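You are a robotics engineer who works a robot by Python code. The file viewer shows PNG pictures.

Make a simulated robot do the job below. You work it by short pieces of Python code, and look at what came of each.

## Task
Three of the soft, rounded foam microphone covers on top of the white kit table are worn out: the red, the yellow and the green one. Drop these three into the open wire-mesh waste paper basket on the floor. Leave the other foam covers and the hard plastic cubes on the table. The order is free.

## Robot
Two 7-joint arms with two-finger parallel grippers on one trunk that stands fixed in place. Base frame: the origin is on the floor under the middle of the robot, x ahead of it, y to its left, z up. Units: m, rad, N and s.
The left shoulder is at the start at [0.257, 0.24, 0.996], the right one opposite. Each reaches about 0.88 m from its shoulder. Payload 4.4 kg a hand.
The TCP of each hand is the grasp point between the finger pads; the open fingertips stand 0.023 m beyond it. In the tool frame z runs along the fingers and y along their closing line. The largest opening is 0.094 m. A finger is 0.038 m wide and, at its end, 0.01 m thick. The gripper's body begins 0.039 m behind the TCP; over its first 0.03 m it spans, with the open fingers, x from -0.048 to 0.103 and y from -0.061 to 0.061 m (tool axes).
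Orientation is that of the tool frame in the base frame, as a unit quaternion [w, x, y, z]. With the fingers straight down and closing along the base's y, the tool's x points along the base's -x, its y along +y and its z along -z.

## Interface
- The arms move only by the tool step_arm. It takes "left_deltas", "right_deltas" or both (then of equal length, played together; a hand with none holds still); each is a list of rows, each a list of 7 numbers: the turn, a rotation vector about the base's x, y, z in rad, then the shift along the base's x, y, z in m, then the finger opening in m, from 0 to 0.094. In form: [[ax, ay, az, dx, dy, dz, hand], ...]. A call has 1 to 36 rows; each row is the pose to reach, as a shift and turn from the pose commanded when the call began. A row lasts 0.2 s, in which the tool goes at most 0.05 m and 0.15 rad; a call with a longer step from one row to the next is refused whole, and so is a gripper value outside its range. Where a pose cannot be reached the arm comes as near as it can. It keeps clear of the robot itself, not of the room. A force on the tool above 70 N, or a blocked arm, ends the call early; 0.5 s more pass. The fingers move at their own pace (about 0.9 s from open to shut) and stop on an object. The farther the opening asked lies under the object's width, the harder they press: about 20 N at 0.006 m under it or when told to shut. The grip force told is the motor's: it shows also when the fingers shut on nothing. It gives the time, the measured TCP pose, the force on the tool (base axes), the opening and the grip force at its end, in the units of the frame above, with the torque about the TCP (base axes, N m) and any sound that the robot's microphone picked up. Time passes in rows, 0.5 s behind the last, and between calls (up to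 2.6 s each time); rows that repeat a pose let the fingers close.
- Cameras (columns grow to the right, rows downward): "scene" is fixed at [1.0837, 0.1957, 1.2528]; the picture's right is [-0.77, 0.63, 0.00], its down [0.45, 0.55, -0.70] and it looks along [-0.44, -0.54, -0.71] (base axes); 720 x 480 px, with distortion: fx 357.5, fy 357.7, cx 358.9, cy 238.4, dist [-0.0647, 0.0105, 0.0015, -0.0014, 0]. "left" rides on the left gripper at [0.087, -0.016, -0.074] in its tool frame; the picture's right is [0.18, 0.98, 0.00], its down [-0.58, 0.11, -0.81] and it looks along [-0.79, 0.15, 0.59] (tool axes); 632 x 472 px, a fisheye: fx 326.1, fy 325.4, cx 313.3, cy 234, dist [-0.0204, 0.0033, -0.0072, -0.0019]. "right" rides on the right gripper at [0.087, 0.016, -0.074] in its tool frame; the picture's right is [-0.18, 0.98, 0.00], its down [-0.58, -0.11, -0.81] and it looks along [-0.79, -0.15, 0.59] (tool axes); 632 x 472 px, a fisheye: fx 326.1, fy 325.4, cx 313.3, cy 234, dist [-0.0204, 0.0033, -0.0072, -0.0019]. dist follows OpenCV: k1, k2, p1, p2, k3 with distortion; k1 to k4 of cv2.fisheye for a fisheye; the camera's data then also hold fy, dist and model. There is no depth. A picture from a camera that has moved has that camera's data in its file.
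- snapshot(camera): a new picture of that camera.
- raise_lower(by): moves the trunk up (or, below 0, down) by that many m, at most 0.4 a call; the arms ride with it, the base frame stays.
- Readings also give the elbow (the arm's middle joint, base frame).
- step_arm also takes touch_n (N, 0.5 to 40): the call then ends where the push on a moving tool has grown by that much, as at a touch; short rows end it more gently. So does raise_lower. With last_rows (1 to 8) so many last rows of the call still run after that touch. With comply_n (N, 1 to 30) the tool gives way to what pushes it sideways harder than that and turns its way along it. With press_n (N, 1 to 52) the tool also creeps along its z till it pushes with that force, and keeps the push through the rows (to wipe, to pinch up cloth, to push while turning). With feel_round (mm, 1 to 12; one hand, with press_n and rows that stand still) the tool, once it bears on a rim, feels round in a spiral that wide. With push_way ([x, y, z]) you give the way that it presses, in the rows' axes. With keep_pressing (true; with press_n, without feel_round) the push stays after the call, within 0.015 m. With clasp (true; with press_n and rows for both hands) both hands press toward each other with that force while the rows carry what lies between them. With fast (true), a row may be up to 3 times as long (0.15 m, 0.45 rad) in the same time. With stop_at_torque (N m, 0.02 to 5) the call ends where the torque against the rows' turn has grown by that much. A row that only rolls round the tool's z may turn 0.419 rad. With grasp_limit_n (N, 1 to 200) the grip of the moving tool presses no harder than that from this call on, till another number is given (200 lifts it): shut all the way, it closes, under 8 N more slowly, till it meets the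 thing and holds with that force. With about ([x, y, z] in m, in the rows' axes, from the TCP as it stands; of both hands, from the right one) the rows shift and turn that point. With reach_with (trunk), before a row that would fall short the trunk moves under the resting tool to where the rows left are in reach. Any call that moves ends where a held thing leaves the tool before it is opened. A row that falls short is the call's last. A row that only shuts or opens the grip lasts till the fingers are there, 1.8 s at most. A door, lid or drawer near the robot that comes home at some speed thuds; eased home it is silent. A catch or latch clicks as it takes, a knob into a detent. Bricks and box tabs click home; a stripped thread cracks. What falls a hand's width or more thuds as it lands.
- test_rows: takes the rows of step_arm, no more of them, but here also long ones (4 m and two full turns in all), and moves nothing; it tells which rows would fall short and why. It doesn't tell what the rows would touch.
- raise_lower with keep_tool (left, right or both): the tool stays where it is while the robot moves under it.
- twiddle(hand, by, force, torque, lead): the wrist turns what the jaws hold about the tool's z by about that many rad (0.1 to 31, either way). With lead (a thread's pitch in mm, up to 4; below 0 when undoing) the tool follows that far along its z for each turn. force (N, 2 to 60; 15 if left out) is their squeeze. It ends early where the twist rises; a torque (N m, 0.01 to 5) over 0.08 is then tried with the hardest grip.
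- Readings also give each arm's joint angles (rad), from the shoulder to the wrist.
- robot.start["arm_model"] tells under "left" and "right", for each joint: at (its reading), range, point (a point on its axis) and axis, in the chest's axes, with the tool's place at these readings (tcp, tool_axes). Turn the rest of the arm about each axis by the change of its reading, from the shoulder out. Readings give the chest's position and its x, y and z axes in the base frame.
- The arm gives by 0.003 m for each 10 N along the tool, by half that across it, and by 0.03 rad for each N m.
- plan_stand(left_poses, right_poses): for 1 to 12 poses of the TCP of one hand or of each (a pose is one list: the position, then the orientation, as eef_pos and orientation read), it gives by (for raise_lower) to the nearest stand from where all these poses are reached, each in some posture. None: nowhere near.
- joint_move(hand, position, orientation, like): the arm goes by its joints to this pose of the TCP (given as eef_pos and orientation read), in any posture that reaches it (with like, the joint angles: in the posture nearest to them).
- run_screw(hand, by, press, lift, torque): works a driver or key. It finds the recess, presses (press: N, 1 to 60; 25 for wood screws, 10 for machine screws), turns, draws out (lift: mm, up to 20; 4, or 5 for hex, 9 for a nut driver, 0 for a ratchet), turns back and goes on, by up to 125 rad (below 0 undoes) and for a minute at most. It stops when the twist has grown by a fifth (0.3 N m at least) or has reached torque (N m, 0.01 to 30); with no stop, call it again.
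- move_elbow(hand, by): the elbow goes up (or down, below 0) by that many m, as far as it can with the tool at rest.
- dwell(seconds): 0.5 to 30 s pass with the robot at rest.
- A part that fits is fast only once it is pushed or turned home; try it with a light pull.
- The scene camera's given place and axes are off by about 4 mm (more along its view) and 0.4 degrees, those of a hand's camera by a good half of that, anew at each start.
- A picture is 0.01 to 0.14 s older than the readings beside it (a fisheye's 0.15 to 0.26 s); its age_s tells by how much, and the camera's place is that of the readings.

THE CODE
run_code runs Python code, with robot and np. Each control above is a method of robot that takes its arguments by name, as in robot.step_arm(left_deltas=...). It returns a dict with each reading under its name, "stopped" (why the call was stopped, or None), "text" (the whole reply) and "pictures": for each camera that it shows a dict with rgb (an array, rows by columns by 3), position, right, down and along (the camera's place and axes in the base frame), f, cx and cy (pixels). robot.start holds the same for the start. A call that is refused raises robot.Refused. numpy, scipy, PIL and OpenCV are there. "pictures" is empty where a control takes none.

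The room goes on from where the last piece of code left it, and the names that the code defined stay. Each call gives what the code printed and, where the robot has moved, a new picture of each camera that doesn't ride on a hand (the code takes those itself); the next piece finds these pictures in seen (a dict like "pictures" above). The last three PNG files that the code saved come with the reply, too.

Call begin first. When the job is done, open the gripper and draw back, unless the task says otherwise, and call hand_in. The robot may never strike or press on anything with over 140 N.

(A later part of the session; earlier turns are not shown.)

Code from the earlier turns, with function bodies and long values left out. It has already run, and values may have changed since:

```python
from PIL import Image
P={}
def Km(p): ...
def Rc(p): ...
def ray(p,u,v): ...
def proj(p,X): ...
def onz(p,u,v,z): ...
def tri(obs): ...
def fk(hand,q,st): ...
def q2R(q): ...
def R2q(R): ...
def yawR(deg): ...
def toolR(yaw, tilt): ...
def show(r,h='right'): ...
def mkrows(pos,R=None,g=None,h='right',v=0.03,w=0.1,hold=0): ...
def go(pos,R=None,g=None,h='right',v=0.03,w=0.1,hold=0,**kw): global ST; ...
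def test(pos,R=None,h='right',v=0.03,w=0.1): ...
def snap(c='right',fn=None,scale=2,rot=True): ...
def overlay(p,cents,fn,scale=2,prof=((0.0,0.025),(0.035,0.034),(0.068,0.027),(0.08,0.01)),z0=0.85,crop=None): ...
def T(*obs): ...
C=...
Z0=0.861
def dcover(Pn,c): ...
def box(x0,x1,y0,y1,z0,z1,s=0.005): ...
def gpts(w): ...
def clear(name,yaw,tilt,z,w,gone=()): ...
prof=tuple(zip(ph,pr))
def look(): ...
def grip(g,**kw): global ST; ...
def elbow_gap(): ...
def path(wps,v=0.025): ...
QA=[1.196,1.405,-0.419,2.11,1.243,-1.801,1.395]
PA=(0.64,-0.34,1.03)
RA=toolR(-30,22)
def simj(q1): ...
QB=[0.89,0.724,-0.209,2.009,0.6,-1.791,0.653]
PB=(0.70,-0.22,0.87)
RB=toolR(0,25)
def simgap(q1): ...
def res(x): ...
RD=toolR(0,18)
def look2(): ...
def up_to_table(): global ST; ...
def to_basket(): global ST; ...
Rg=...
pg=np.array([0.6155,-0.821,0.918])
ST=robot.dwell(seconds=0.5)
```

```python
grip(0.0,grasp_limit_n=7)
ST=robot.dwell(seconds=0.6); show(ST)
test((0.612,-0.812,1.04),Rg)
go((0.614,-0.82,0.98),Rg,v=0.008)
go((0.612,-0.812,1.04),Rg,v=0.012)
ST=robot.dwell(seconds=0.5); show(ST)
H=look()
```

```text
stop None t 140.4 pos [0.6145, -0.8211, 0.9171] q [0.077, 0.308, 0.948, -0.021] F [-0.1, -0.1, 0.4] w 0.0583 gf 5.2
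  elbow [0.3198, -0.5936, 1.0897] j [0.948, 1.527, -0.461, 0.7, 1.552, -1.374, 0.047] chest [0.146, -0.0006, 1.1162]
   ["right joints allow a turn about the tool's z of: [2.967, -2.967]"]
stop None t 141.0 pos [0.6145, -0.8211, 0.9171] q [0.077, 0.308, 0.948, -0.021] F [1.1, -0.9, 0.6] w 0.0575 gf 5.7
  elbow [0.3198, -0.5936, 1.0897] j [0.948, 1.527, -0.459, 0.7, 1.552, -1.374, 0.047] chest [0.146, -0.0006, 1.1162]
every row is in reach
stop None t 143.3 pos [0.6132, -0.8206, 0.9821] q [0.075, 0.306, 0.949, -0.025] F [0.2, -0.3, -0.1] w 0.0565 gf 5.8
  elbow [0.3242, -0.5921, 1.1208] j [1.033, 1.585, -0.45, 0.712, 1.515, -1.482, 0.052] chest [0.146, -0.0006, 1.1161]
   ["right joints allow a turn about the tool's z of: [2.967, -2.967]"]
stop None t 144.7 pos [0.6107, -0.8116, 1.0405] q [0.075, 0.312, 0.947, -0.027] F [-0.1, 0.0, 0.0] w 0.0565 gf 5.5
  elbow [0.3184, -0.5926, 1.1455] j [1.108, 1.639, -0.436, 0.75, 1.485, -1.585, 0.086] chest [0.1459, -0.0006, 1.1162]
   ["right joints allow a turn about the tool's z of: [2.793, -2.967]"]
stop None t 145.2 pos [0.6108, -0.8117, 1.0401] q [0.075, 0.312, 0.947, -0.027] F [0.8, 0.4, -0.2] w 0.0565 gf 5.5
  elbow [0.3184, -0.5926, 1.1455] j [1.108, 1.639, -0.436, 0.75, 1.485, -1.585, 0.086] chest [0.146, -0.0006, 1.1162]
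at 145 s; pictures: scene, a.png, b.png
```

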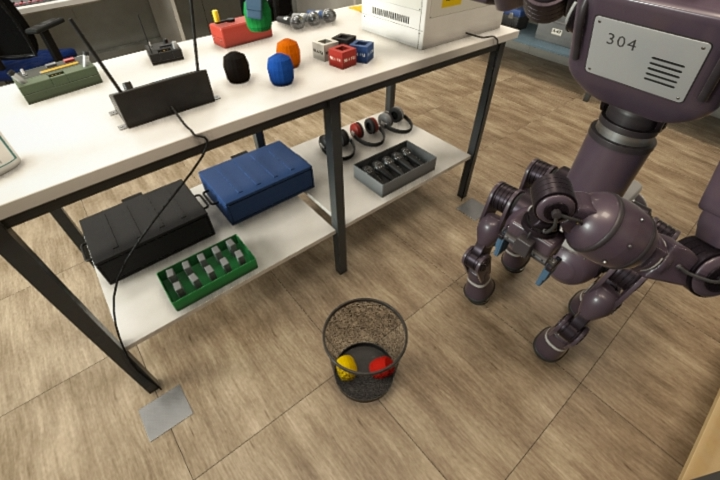

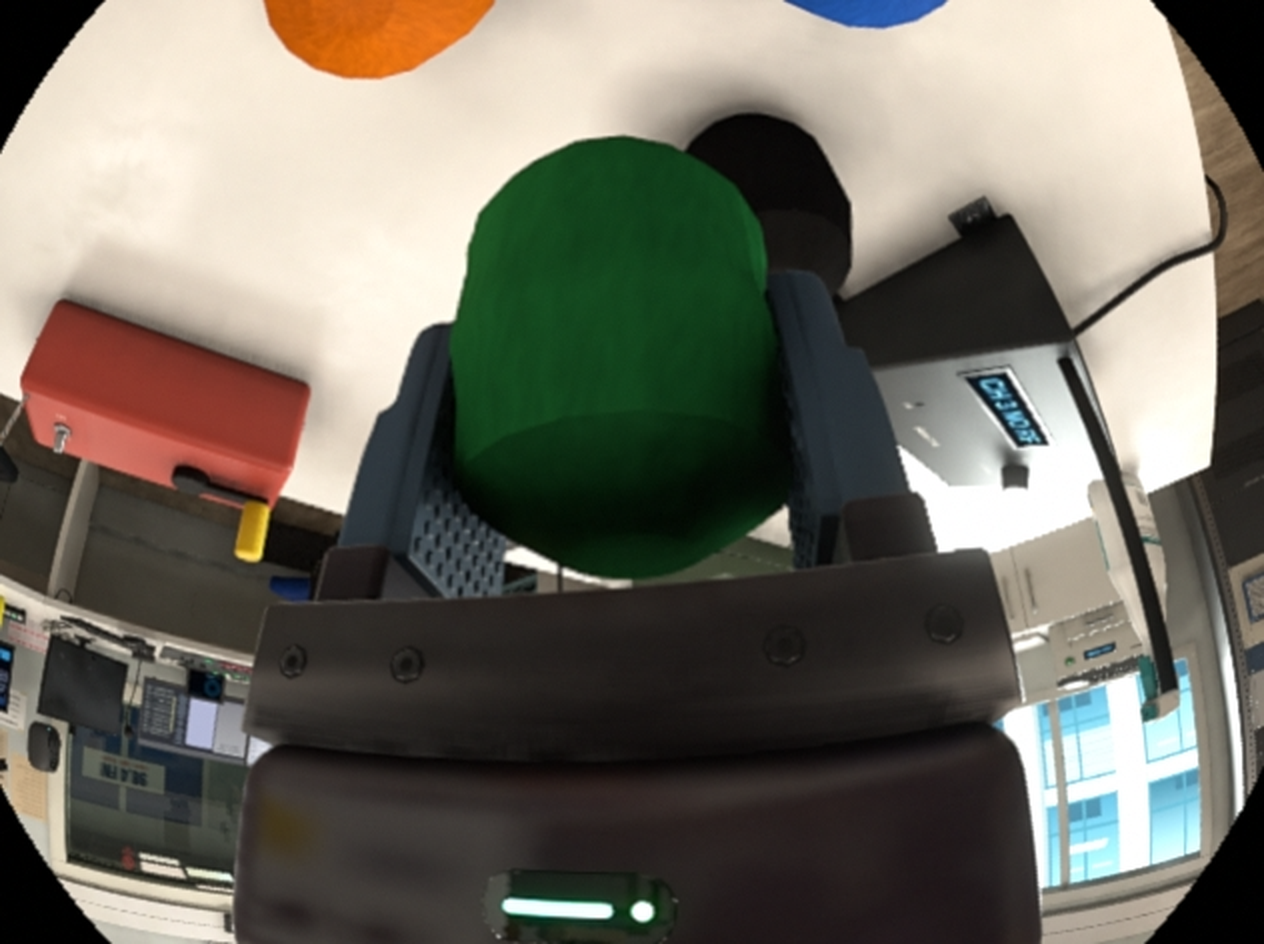

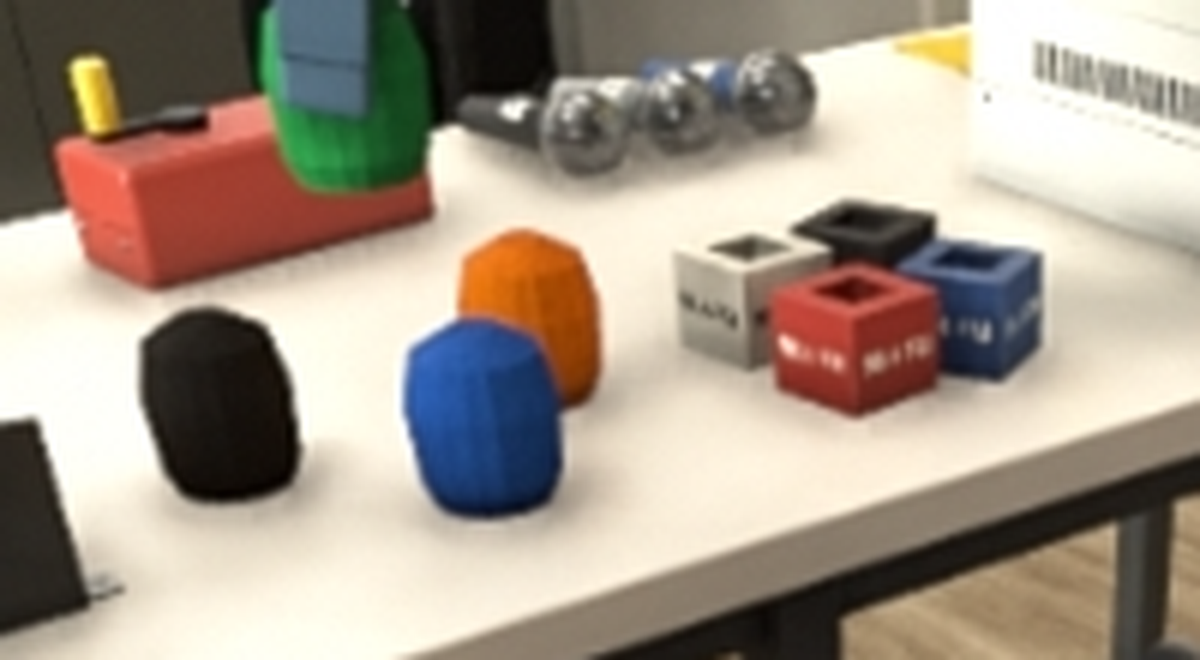

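```python
print(to_basket())
snap('right','a.png')
Image.fromarray(snap('scene')['rgb']).crop((280,240,460,420)).resize((900,900),Image.LANCZOS).save('b.png')
```

```text
stop None t 148.3 pos [0.6547, -0.4991, 1.0406] q [0.113, 0.322, 0.939, -0.039] F [-0.3, -0.8, 0.1] w 0.0565 gf 5.7
  elbow [0.2996, -0.5956, 1.1506] j [1.014, 1.676, -0.368, 1.77, 1.482, -1.587, 1.094] chest [0.1464, -0.0008, 1.1175]
   ["right joints allow a turn about the tool's z of: [1.92, -4.014]"]
   link gap 0.285
0.0 [ 0.3028 -0.5969  1.1509] [ 0.6553 -0.4999  1.041 ] [ 0.1894 -0.1469 -0.9709]
0.12 [ 0.3109 -0.5952  1.1416] [ 0.6554 -0.4795  1.0364] [ 0.193  -0.1515 -0.9694]
0.25 [ 0.3193 -0.5929  1.1326] [ 0.6549 -0.4592  1.033 ] [ 0.2005 -0.1569 -0.9671]
0.38 [ 0.3279 -0.5899  1.1239] [ 0.6538 -0.4389  1.0306] [ 0.2117 -0.1628 -0.9637]
0.5 [ 0.3369 -0.5865  1.1156] [ 0.6522 -0.4187  1.0292] [ 0.2268 -0.1687 -0.9592]
0.62 [ 0.346  -0.5824  1.1076] [ 0.65   -0.3987  1.0288] [ 0.2455 -0.1742 -0.9536]
0.75 [ 0.3553 -0.5778  1.1001] [ 0.6471 -0.3789  1.0293] [ 0.2677 -0.179  -0.9467]
0.88 [ 0.3648 -0.5727  1.0929] [ 0.6436 -0.3595  1.0306] [ 0.2933 -0.1826 -0.9384]
1.0 [ 0.3744 -0.567   1.0862] [ 0.6394 -0.3404  1.0327] [ 0.322  -0.1847 -0.9285]
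stop None t 149.8 pos [0.6395, -0.3397, 1.0304] q [0.184, 0.255, 0.948, -0.052] F [0.3, 0.4, -0.6] w 0.0565 gf 5.3
  elbow [0.3725, -0.5682, 1.0951] j [1.223, 1.429, -0.471, 2.108, 1.25, -1.77, 1.408] chest [0.1466, -0.0005, 1.1175]
[0.2342 0.2107 0.1875 0.1653 0.1451 0.1283 0.1168 0.1126 0.1164 0.1275
 0.1438]
stop None t 151.8 pos [0.6983, -0.2194, 0.8706] q [0.215, 0.001, 0.977, 0.001] F [-0.1, 0.1, -0.2] w 0.0565 gf 5.8
  elbow [0.4132, -0.4751, 0.9262] j [1.063, 0.925, -0.522, 1.953, 0.77, -1.607, 0.895] chest [0.1465, -0.0005, 1.1176]
stop None t 153.1 pos [0.7115, -0.2227, 0.7804] q [0.194, 0.0, 0.981, -0.002] F [-0.1, -0.1, -1.4] w 0.0565 gf 5.6
  elbow [0.3982, -0.463, 0.8951] j [0.997, 0.853, -0.592, 1.798, 0.684, -1.466, 0.841] chest [0.1463, -0.0006, 1.1176]
   ["right joints allow a turn about the tool's z of: [3.142, -4.363]"]
   link gap 0.127
stop None t 154.6 pos [0.7103, -0.2166, 0.6586] q [0.172, -0.002, 0.985, 0.0] F [0.4, 0.0, 0.4] w 0.0565 gf 5.6
  elbow [0.3832, -0.4304, 0.8526] j [0.929, 0.73, -0.672, 1.553, 0.585, -1.26, 0.775] chest [0.1463, -0.0007, 1.1175]
   ["right joints allow a turn about the tool's z of: [2.967, -5.061]"]
   link gap 0.154
stop None t 156.5 pos [0.711, -0.2182, 0.5508] q [0.172, -0.003, 0.985, 0.001] F [0.3, -0.3, -0.5] w 0.0565 gf 5.4
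  elbow [0.3738, -0.4133, 0.6704] j [0.988, 0.672, -0.309, 1.829, 0.387, -1.464, 0.642] chest [0.2221, 0.0001, 1.0062]
stop None t 158.2 pos [0.715, -0.2132, 0.4179] q [0.158, 0.001, 0.987, 0.003] F [-0.5, -1.1, 0.4] w 0.0565 gf 5.4
  elbow [0.3664, -0.3726, 0.6499] j [0.997, 0.559, -0.379, 1.45, 0.309, -1.155, 0.586] chest [0.222, 0.0, 1.0061]
   ["right joints allow a turn about the tool's z of: [1.047, -5.236]"]
stop None t 159.9 pos [0.7117, -0.2083, 0.3234] q [0.154, 0.002, 0.988, -0.003] F [0.2, 0.2, -0.8] w 0.0565 gf 5.6
  elbow [0.381, -0.3282, 0.6388] j [1.056, 0.449, -0.414, 1.08, 0.258, -0.888, 0.548] chest [0.2222, 0.0, 1.006]
   ["right joints allow a turn about the tool's z of: [0.873, -5.411]"]
True
at 160 s; pictures: scene, a.png, b.png
```

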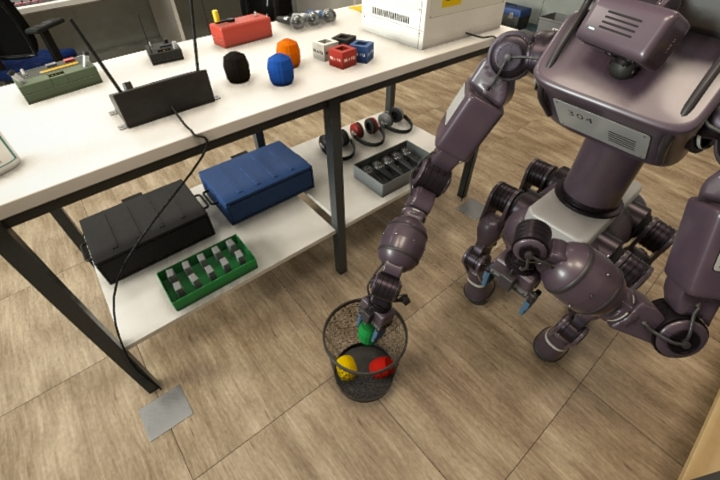

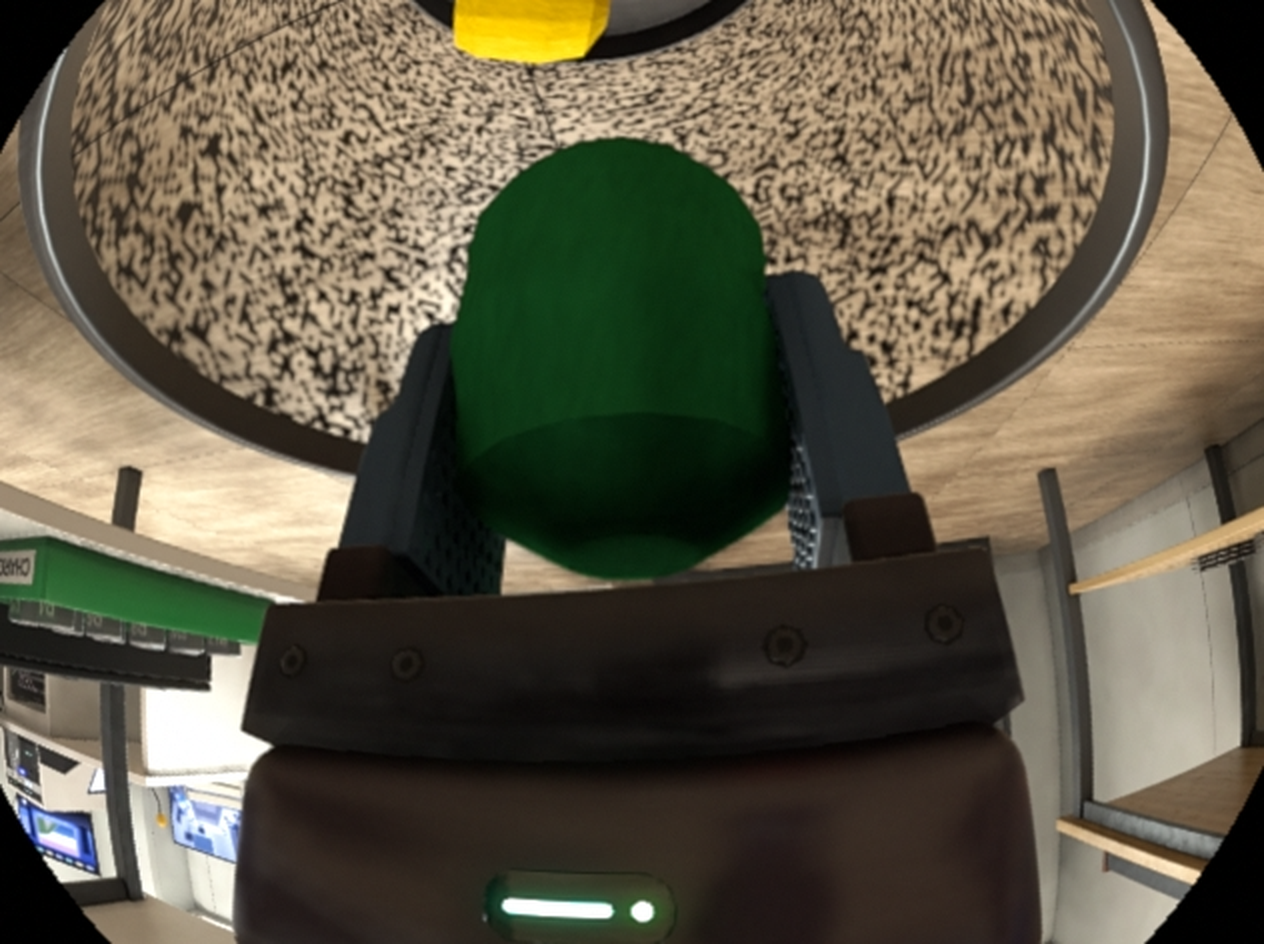

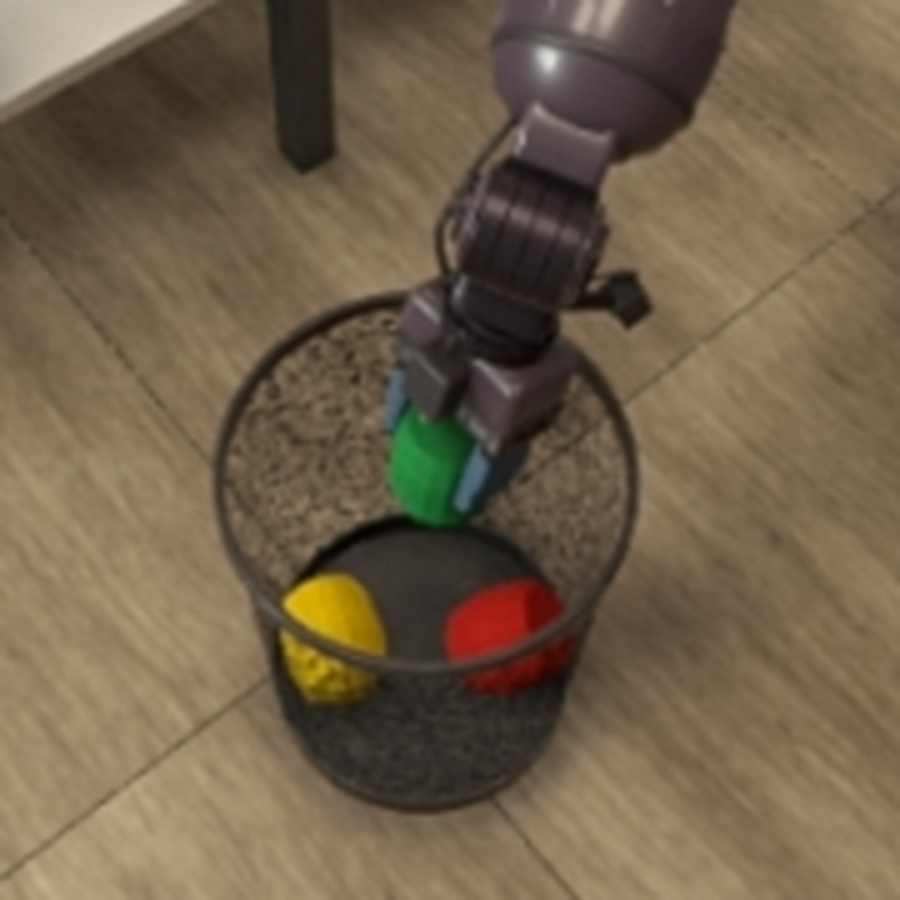

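```python
grip(0.094)
ST=robot.dwell(seconds=1); show(ST)
go((0.70,-0.22,0.50),toolR(0,18),v=0.03)
go((0.58,-0.22,0.58),toolR(0,0),v=0.025)
ST=robot.dwell(seconds=2); show(ST); print(elbow_gap())
snap('right','a.png')
F=snap('scene')
Image.fromarray(F['rgb']).crop((280,240,460,420)).resize((900,900),Image.LANCZOS).save('b.png')
both=np.vstack([P['scene']['rgb'][0:140,0:440],F['rgb'][0:140,0:440]])
Image.fromarray(both).resize((1320,840),Image.LANCZOS).save('c.png')
```

```text
stop None t 161.7 pos [0.7117, -0.2082, 0.3239] q [0.154, 0.001, 0.988, -0.003] F [0.0, 0.3, -0.6] w 0.0939 gf 0.1
  elbow [0.381, -0.3282, 0.6388] j [1.056, 0.45, -0.414, 1.082, 0.258, -0.89, 0.548] chest [0.2222, 0.0, 1.0061]
   ["right joints allow a turn about the tool's z of: [0.873, -5.411]"]
stop None t 162.7 pos [0.7117, -0.2082, 0.3239] q [0.154, 0.001, 0.988, -0.003] F [-0.4, -0.1, 0.4] w 0.0939 gf 0.0
  elbow [0.381, -0.3282, 0.6388] j [1.056, 0.45, -0.414, 1.082, 0.258, -0.89, 0.548] chest [0.2222, 0.0, 1.0061]
stop None t 164.4 pos [0.6958, -0.2242, 0.4963] q [0.155, 0.001, 0.988, -0.001] F [0.0, -0.4, -0.2] w 0.0939 gf 0.0
  elbow [0.3553, -0.408, 0.6605] j [0.944, 0.644, -0.335, 1.73, 0.358, -1.361, 0.628] chest [0.2222, -0.0001, 1.0062]
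   ["right joints allow a turn about the tool's z of: [1.222, -5.236]"]
stop None t 166.1 pos [0.5821, -0.2171, 0.5784] q [0.003, -0.003, 1.0, -0.001] F [-0.7, 0.3, -0.5] w 0.0939 gf 0.1
  elbow [0.3232, -0.4372, 0.6717] j [0.845, 0.717, -0.295, 2.117, 0.6, -1.84, 0.766] chest [0.2223, 0.0001, 1.0059]
   ["right joints allow a turn about the tool's z of: [2.618, -4.363]"]
stop None t 168.1 pos [0.5822, -0.2172, 0.5783] q [0.003, -0.003, 1.0, -0.001] F [0.0, -0.6, 0.6] w 0.0939 gf 0.0
  elbow [0.3232, -0.4372, 0.6717] j [0.845, 0.717, -0.295, 2.115, 0.6, -1.84, 0.766] chest [0.2222, 0.0, 1.006]
0.18008290675501096
at 168 s; pictures: scene, a.png, b.png, c.png
```

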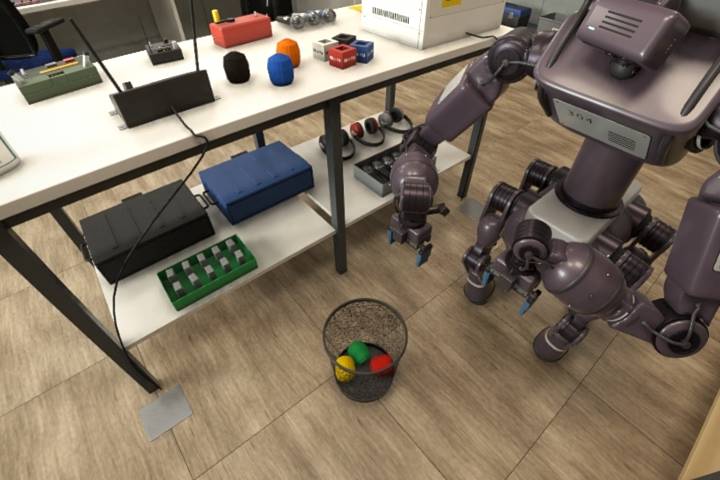

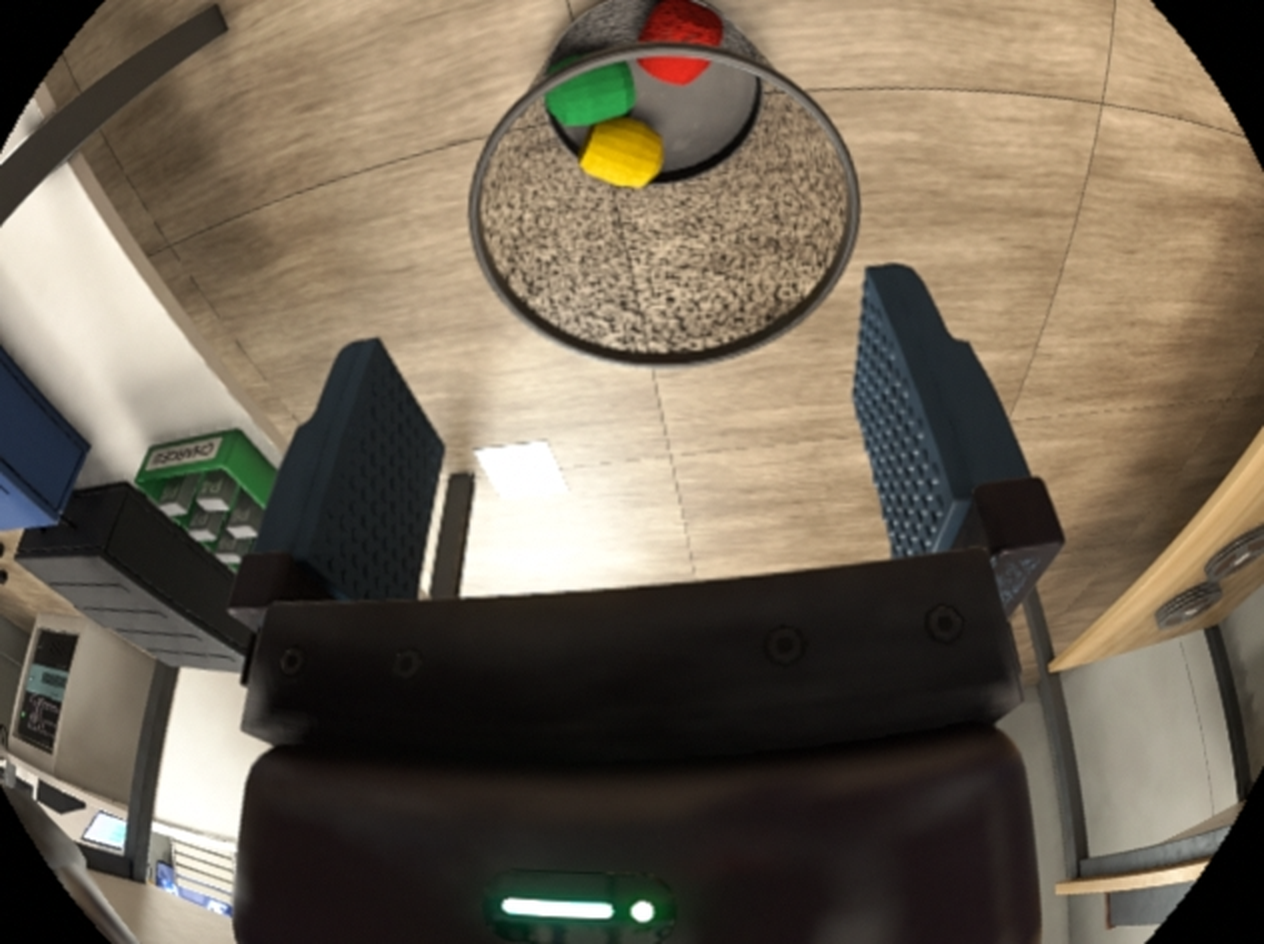

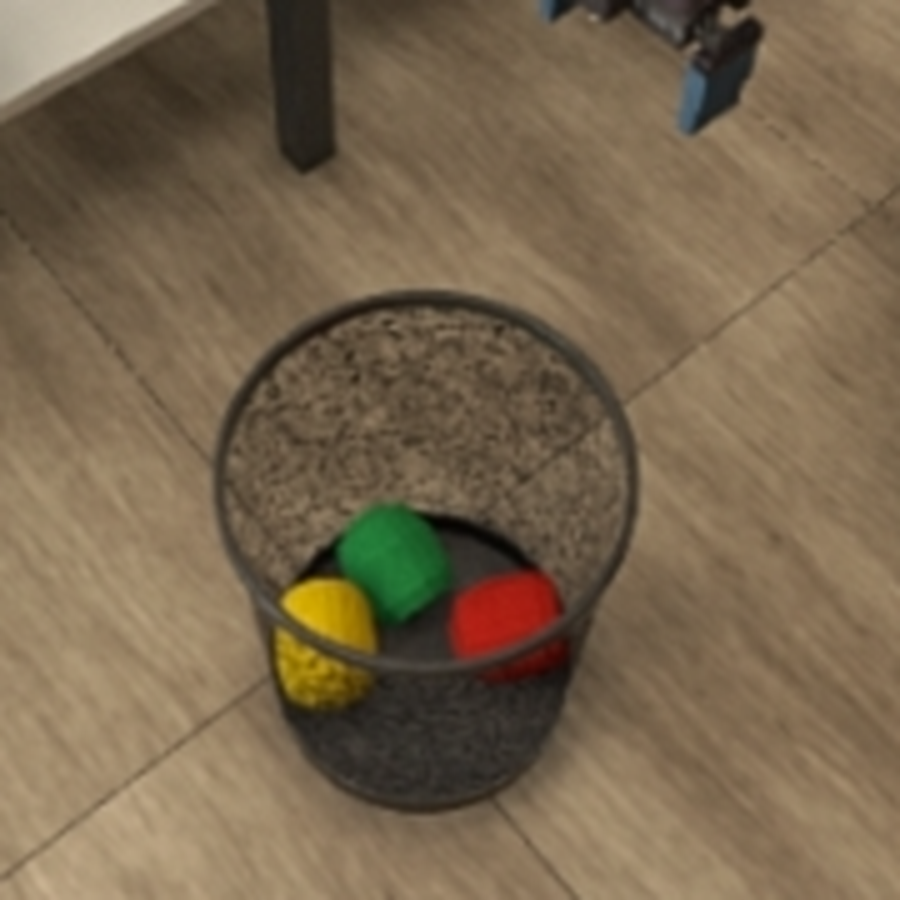

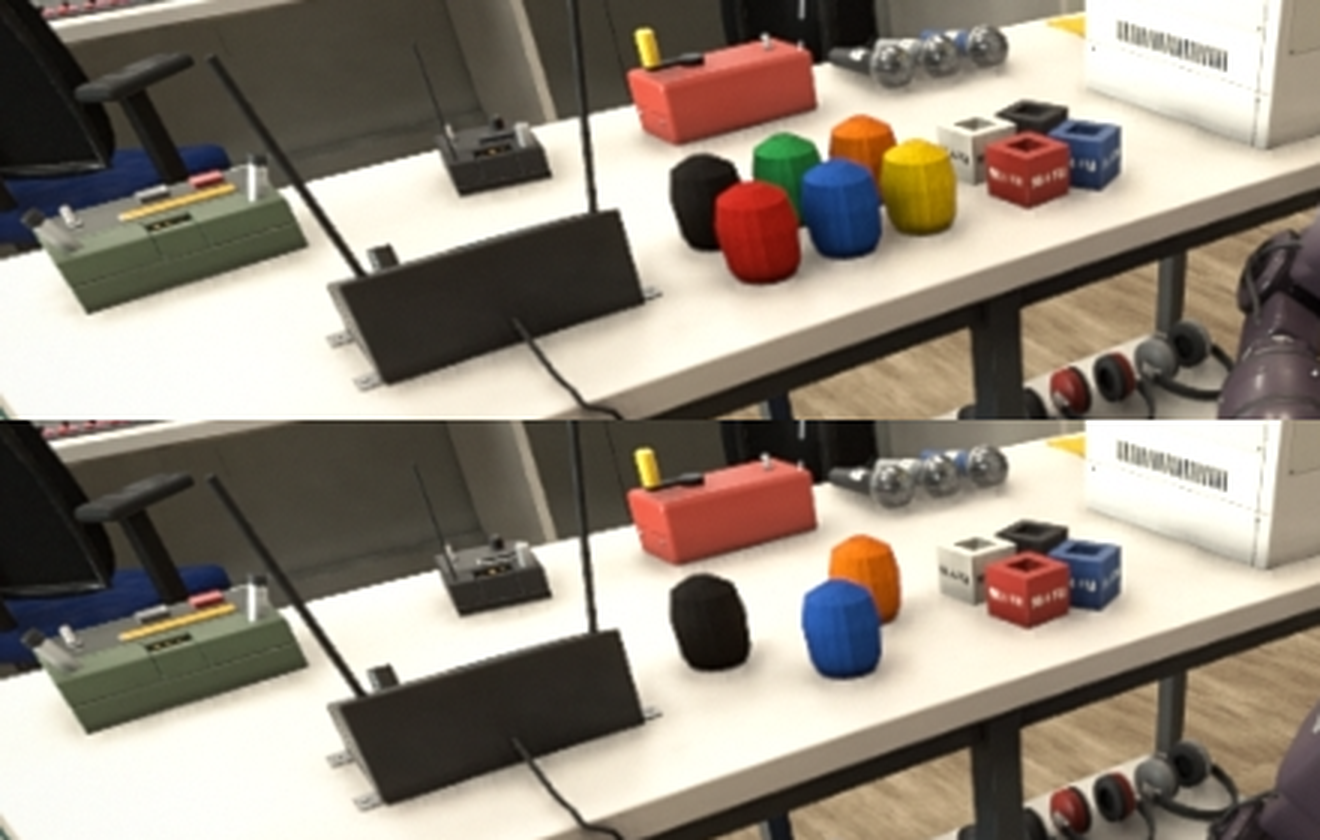

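Request:
hand_in()

```text
Handed in.
```

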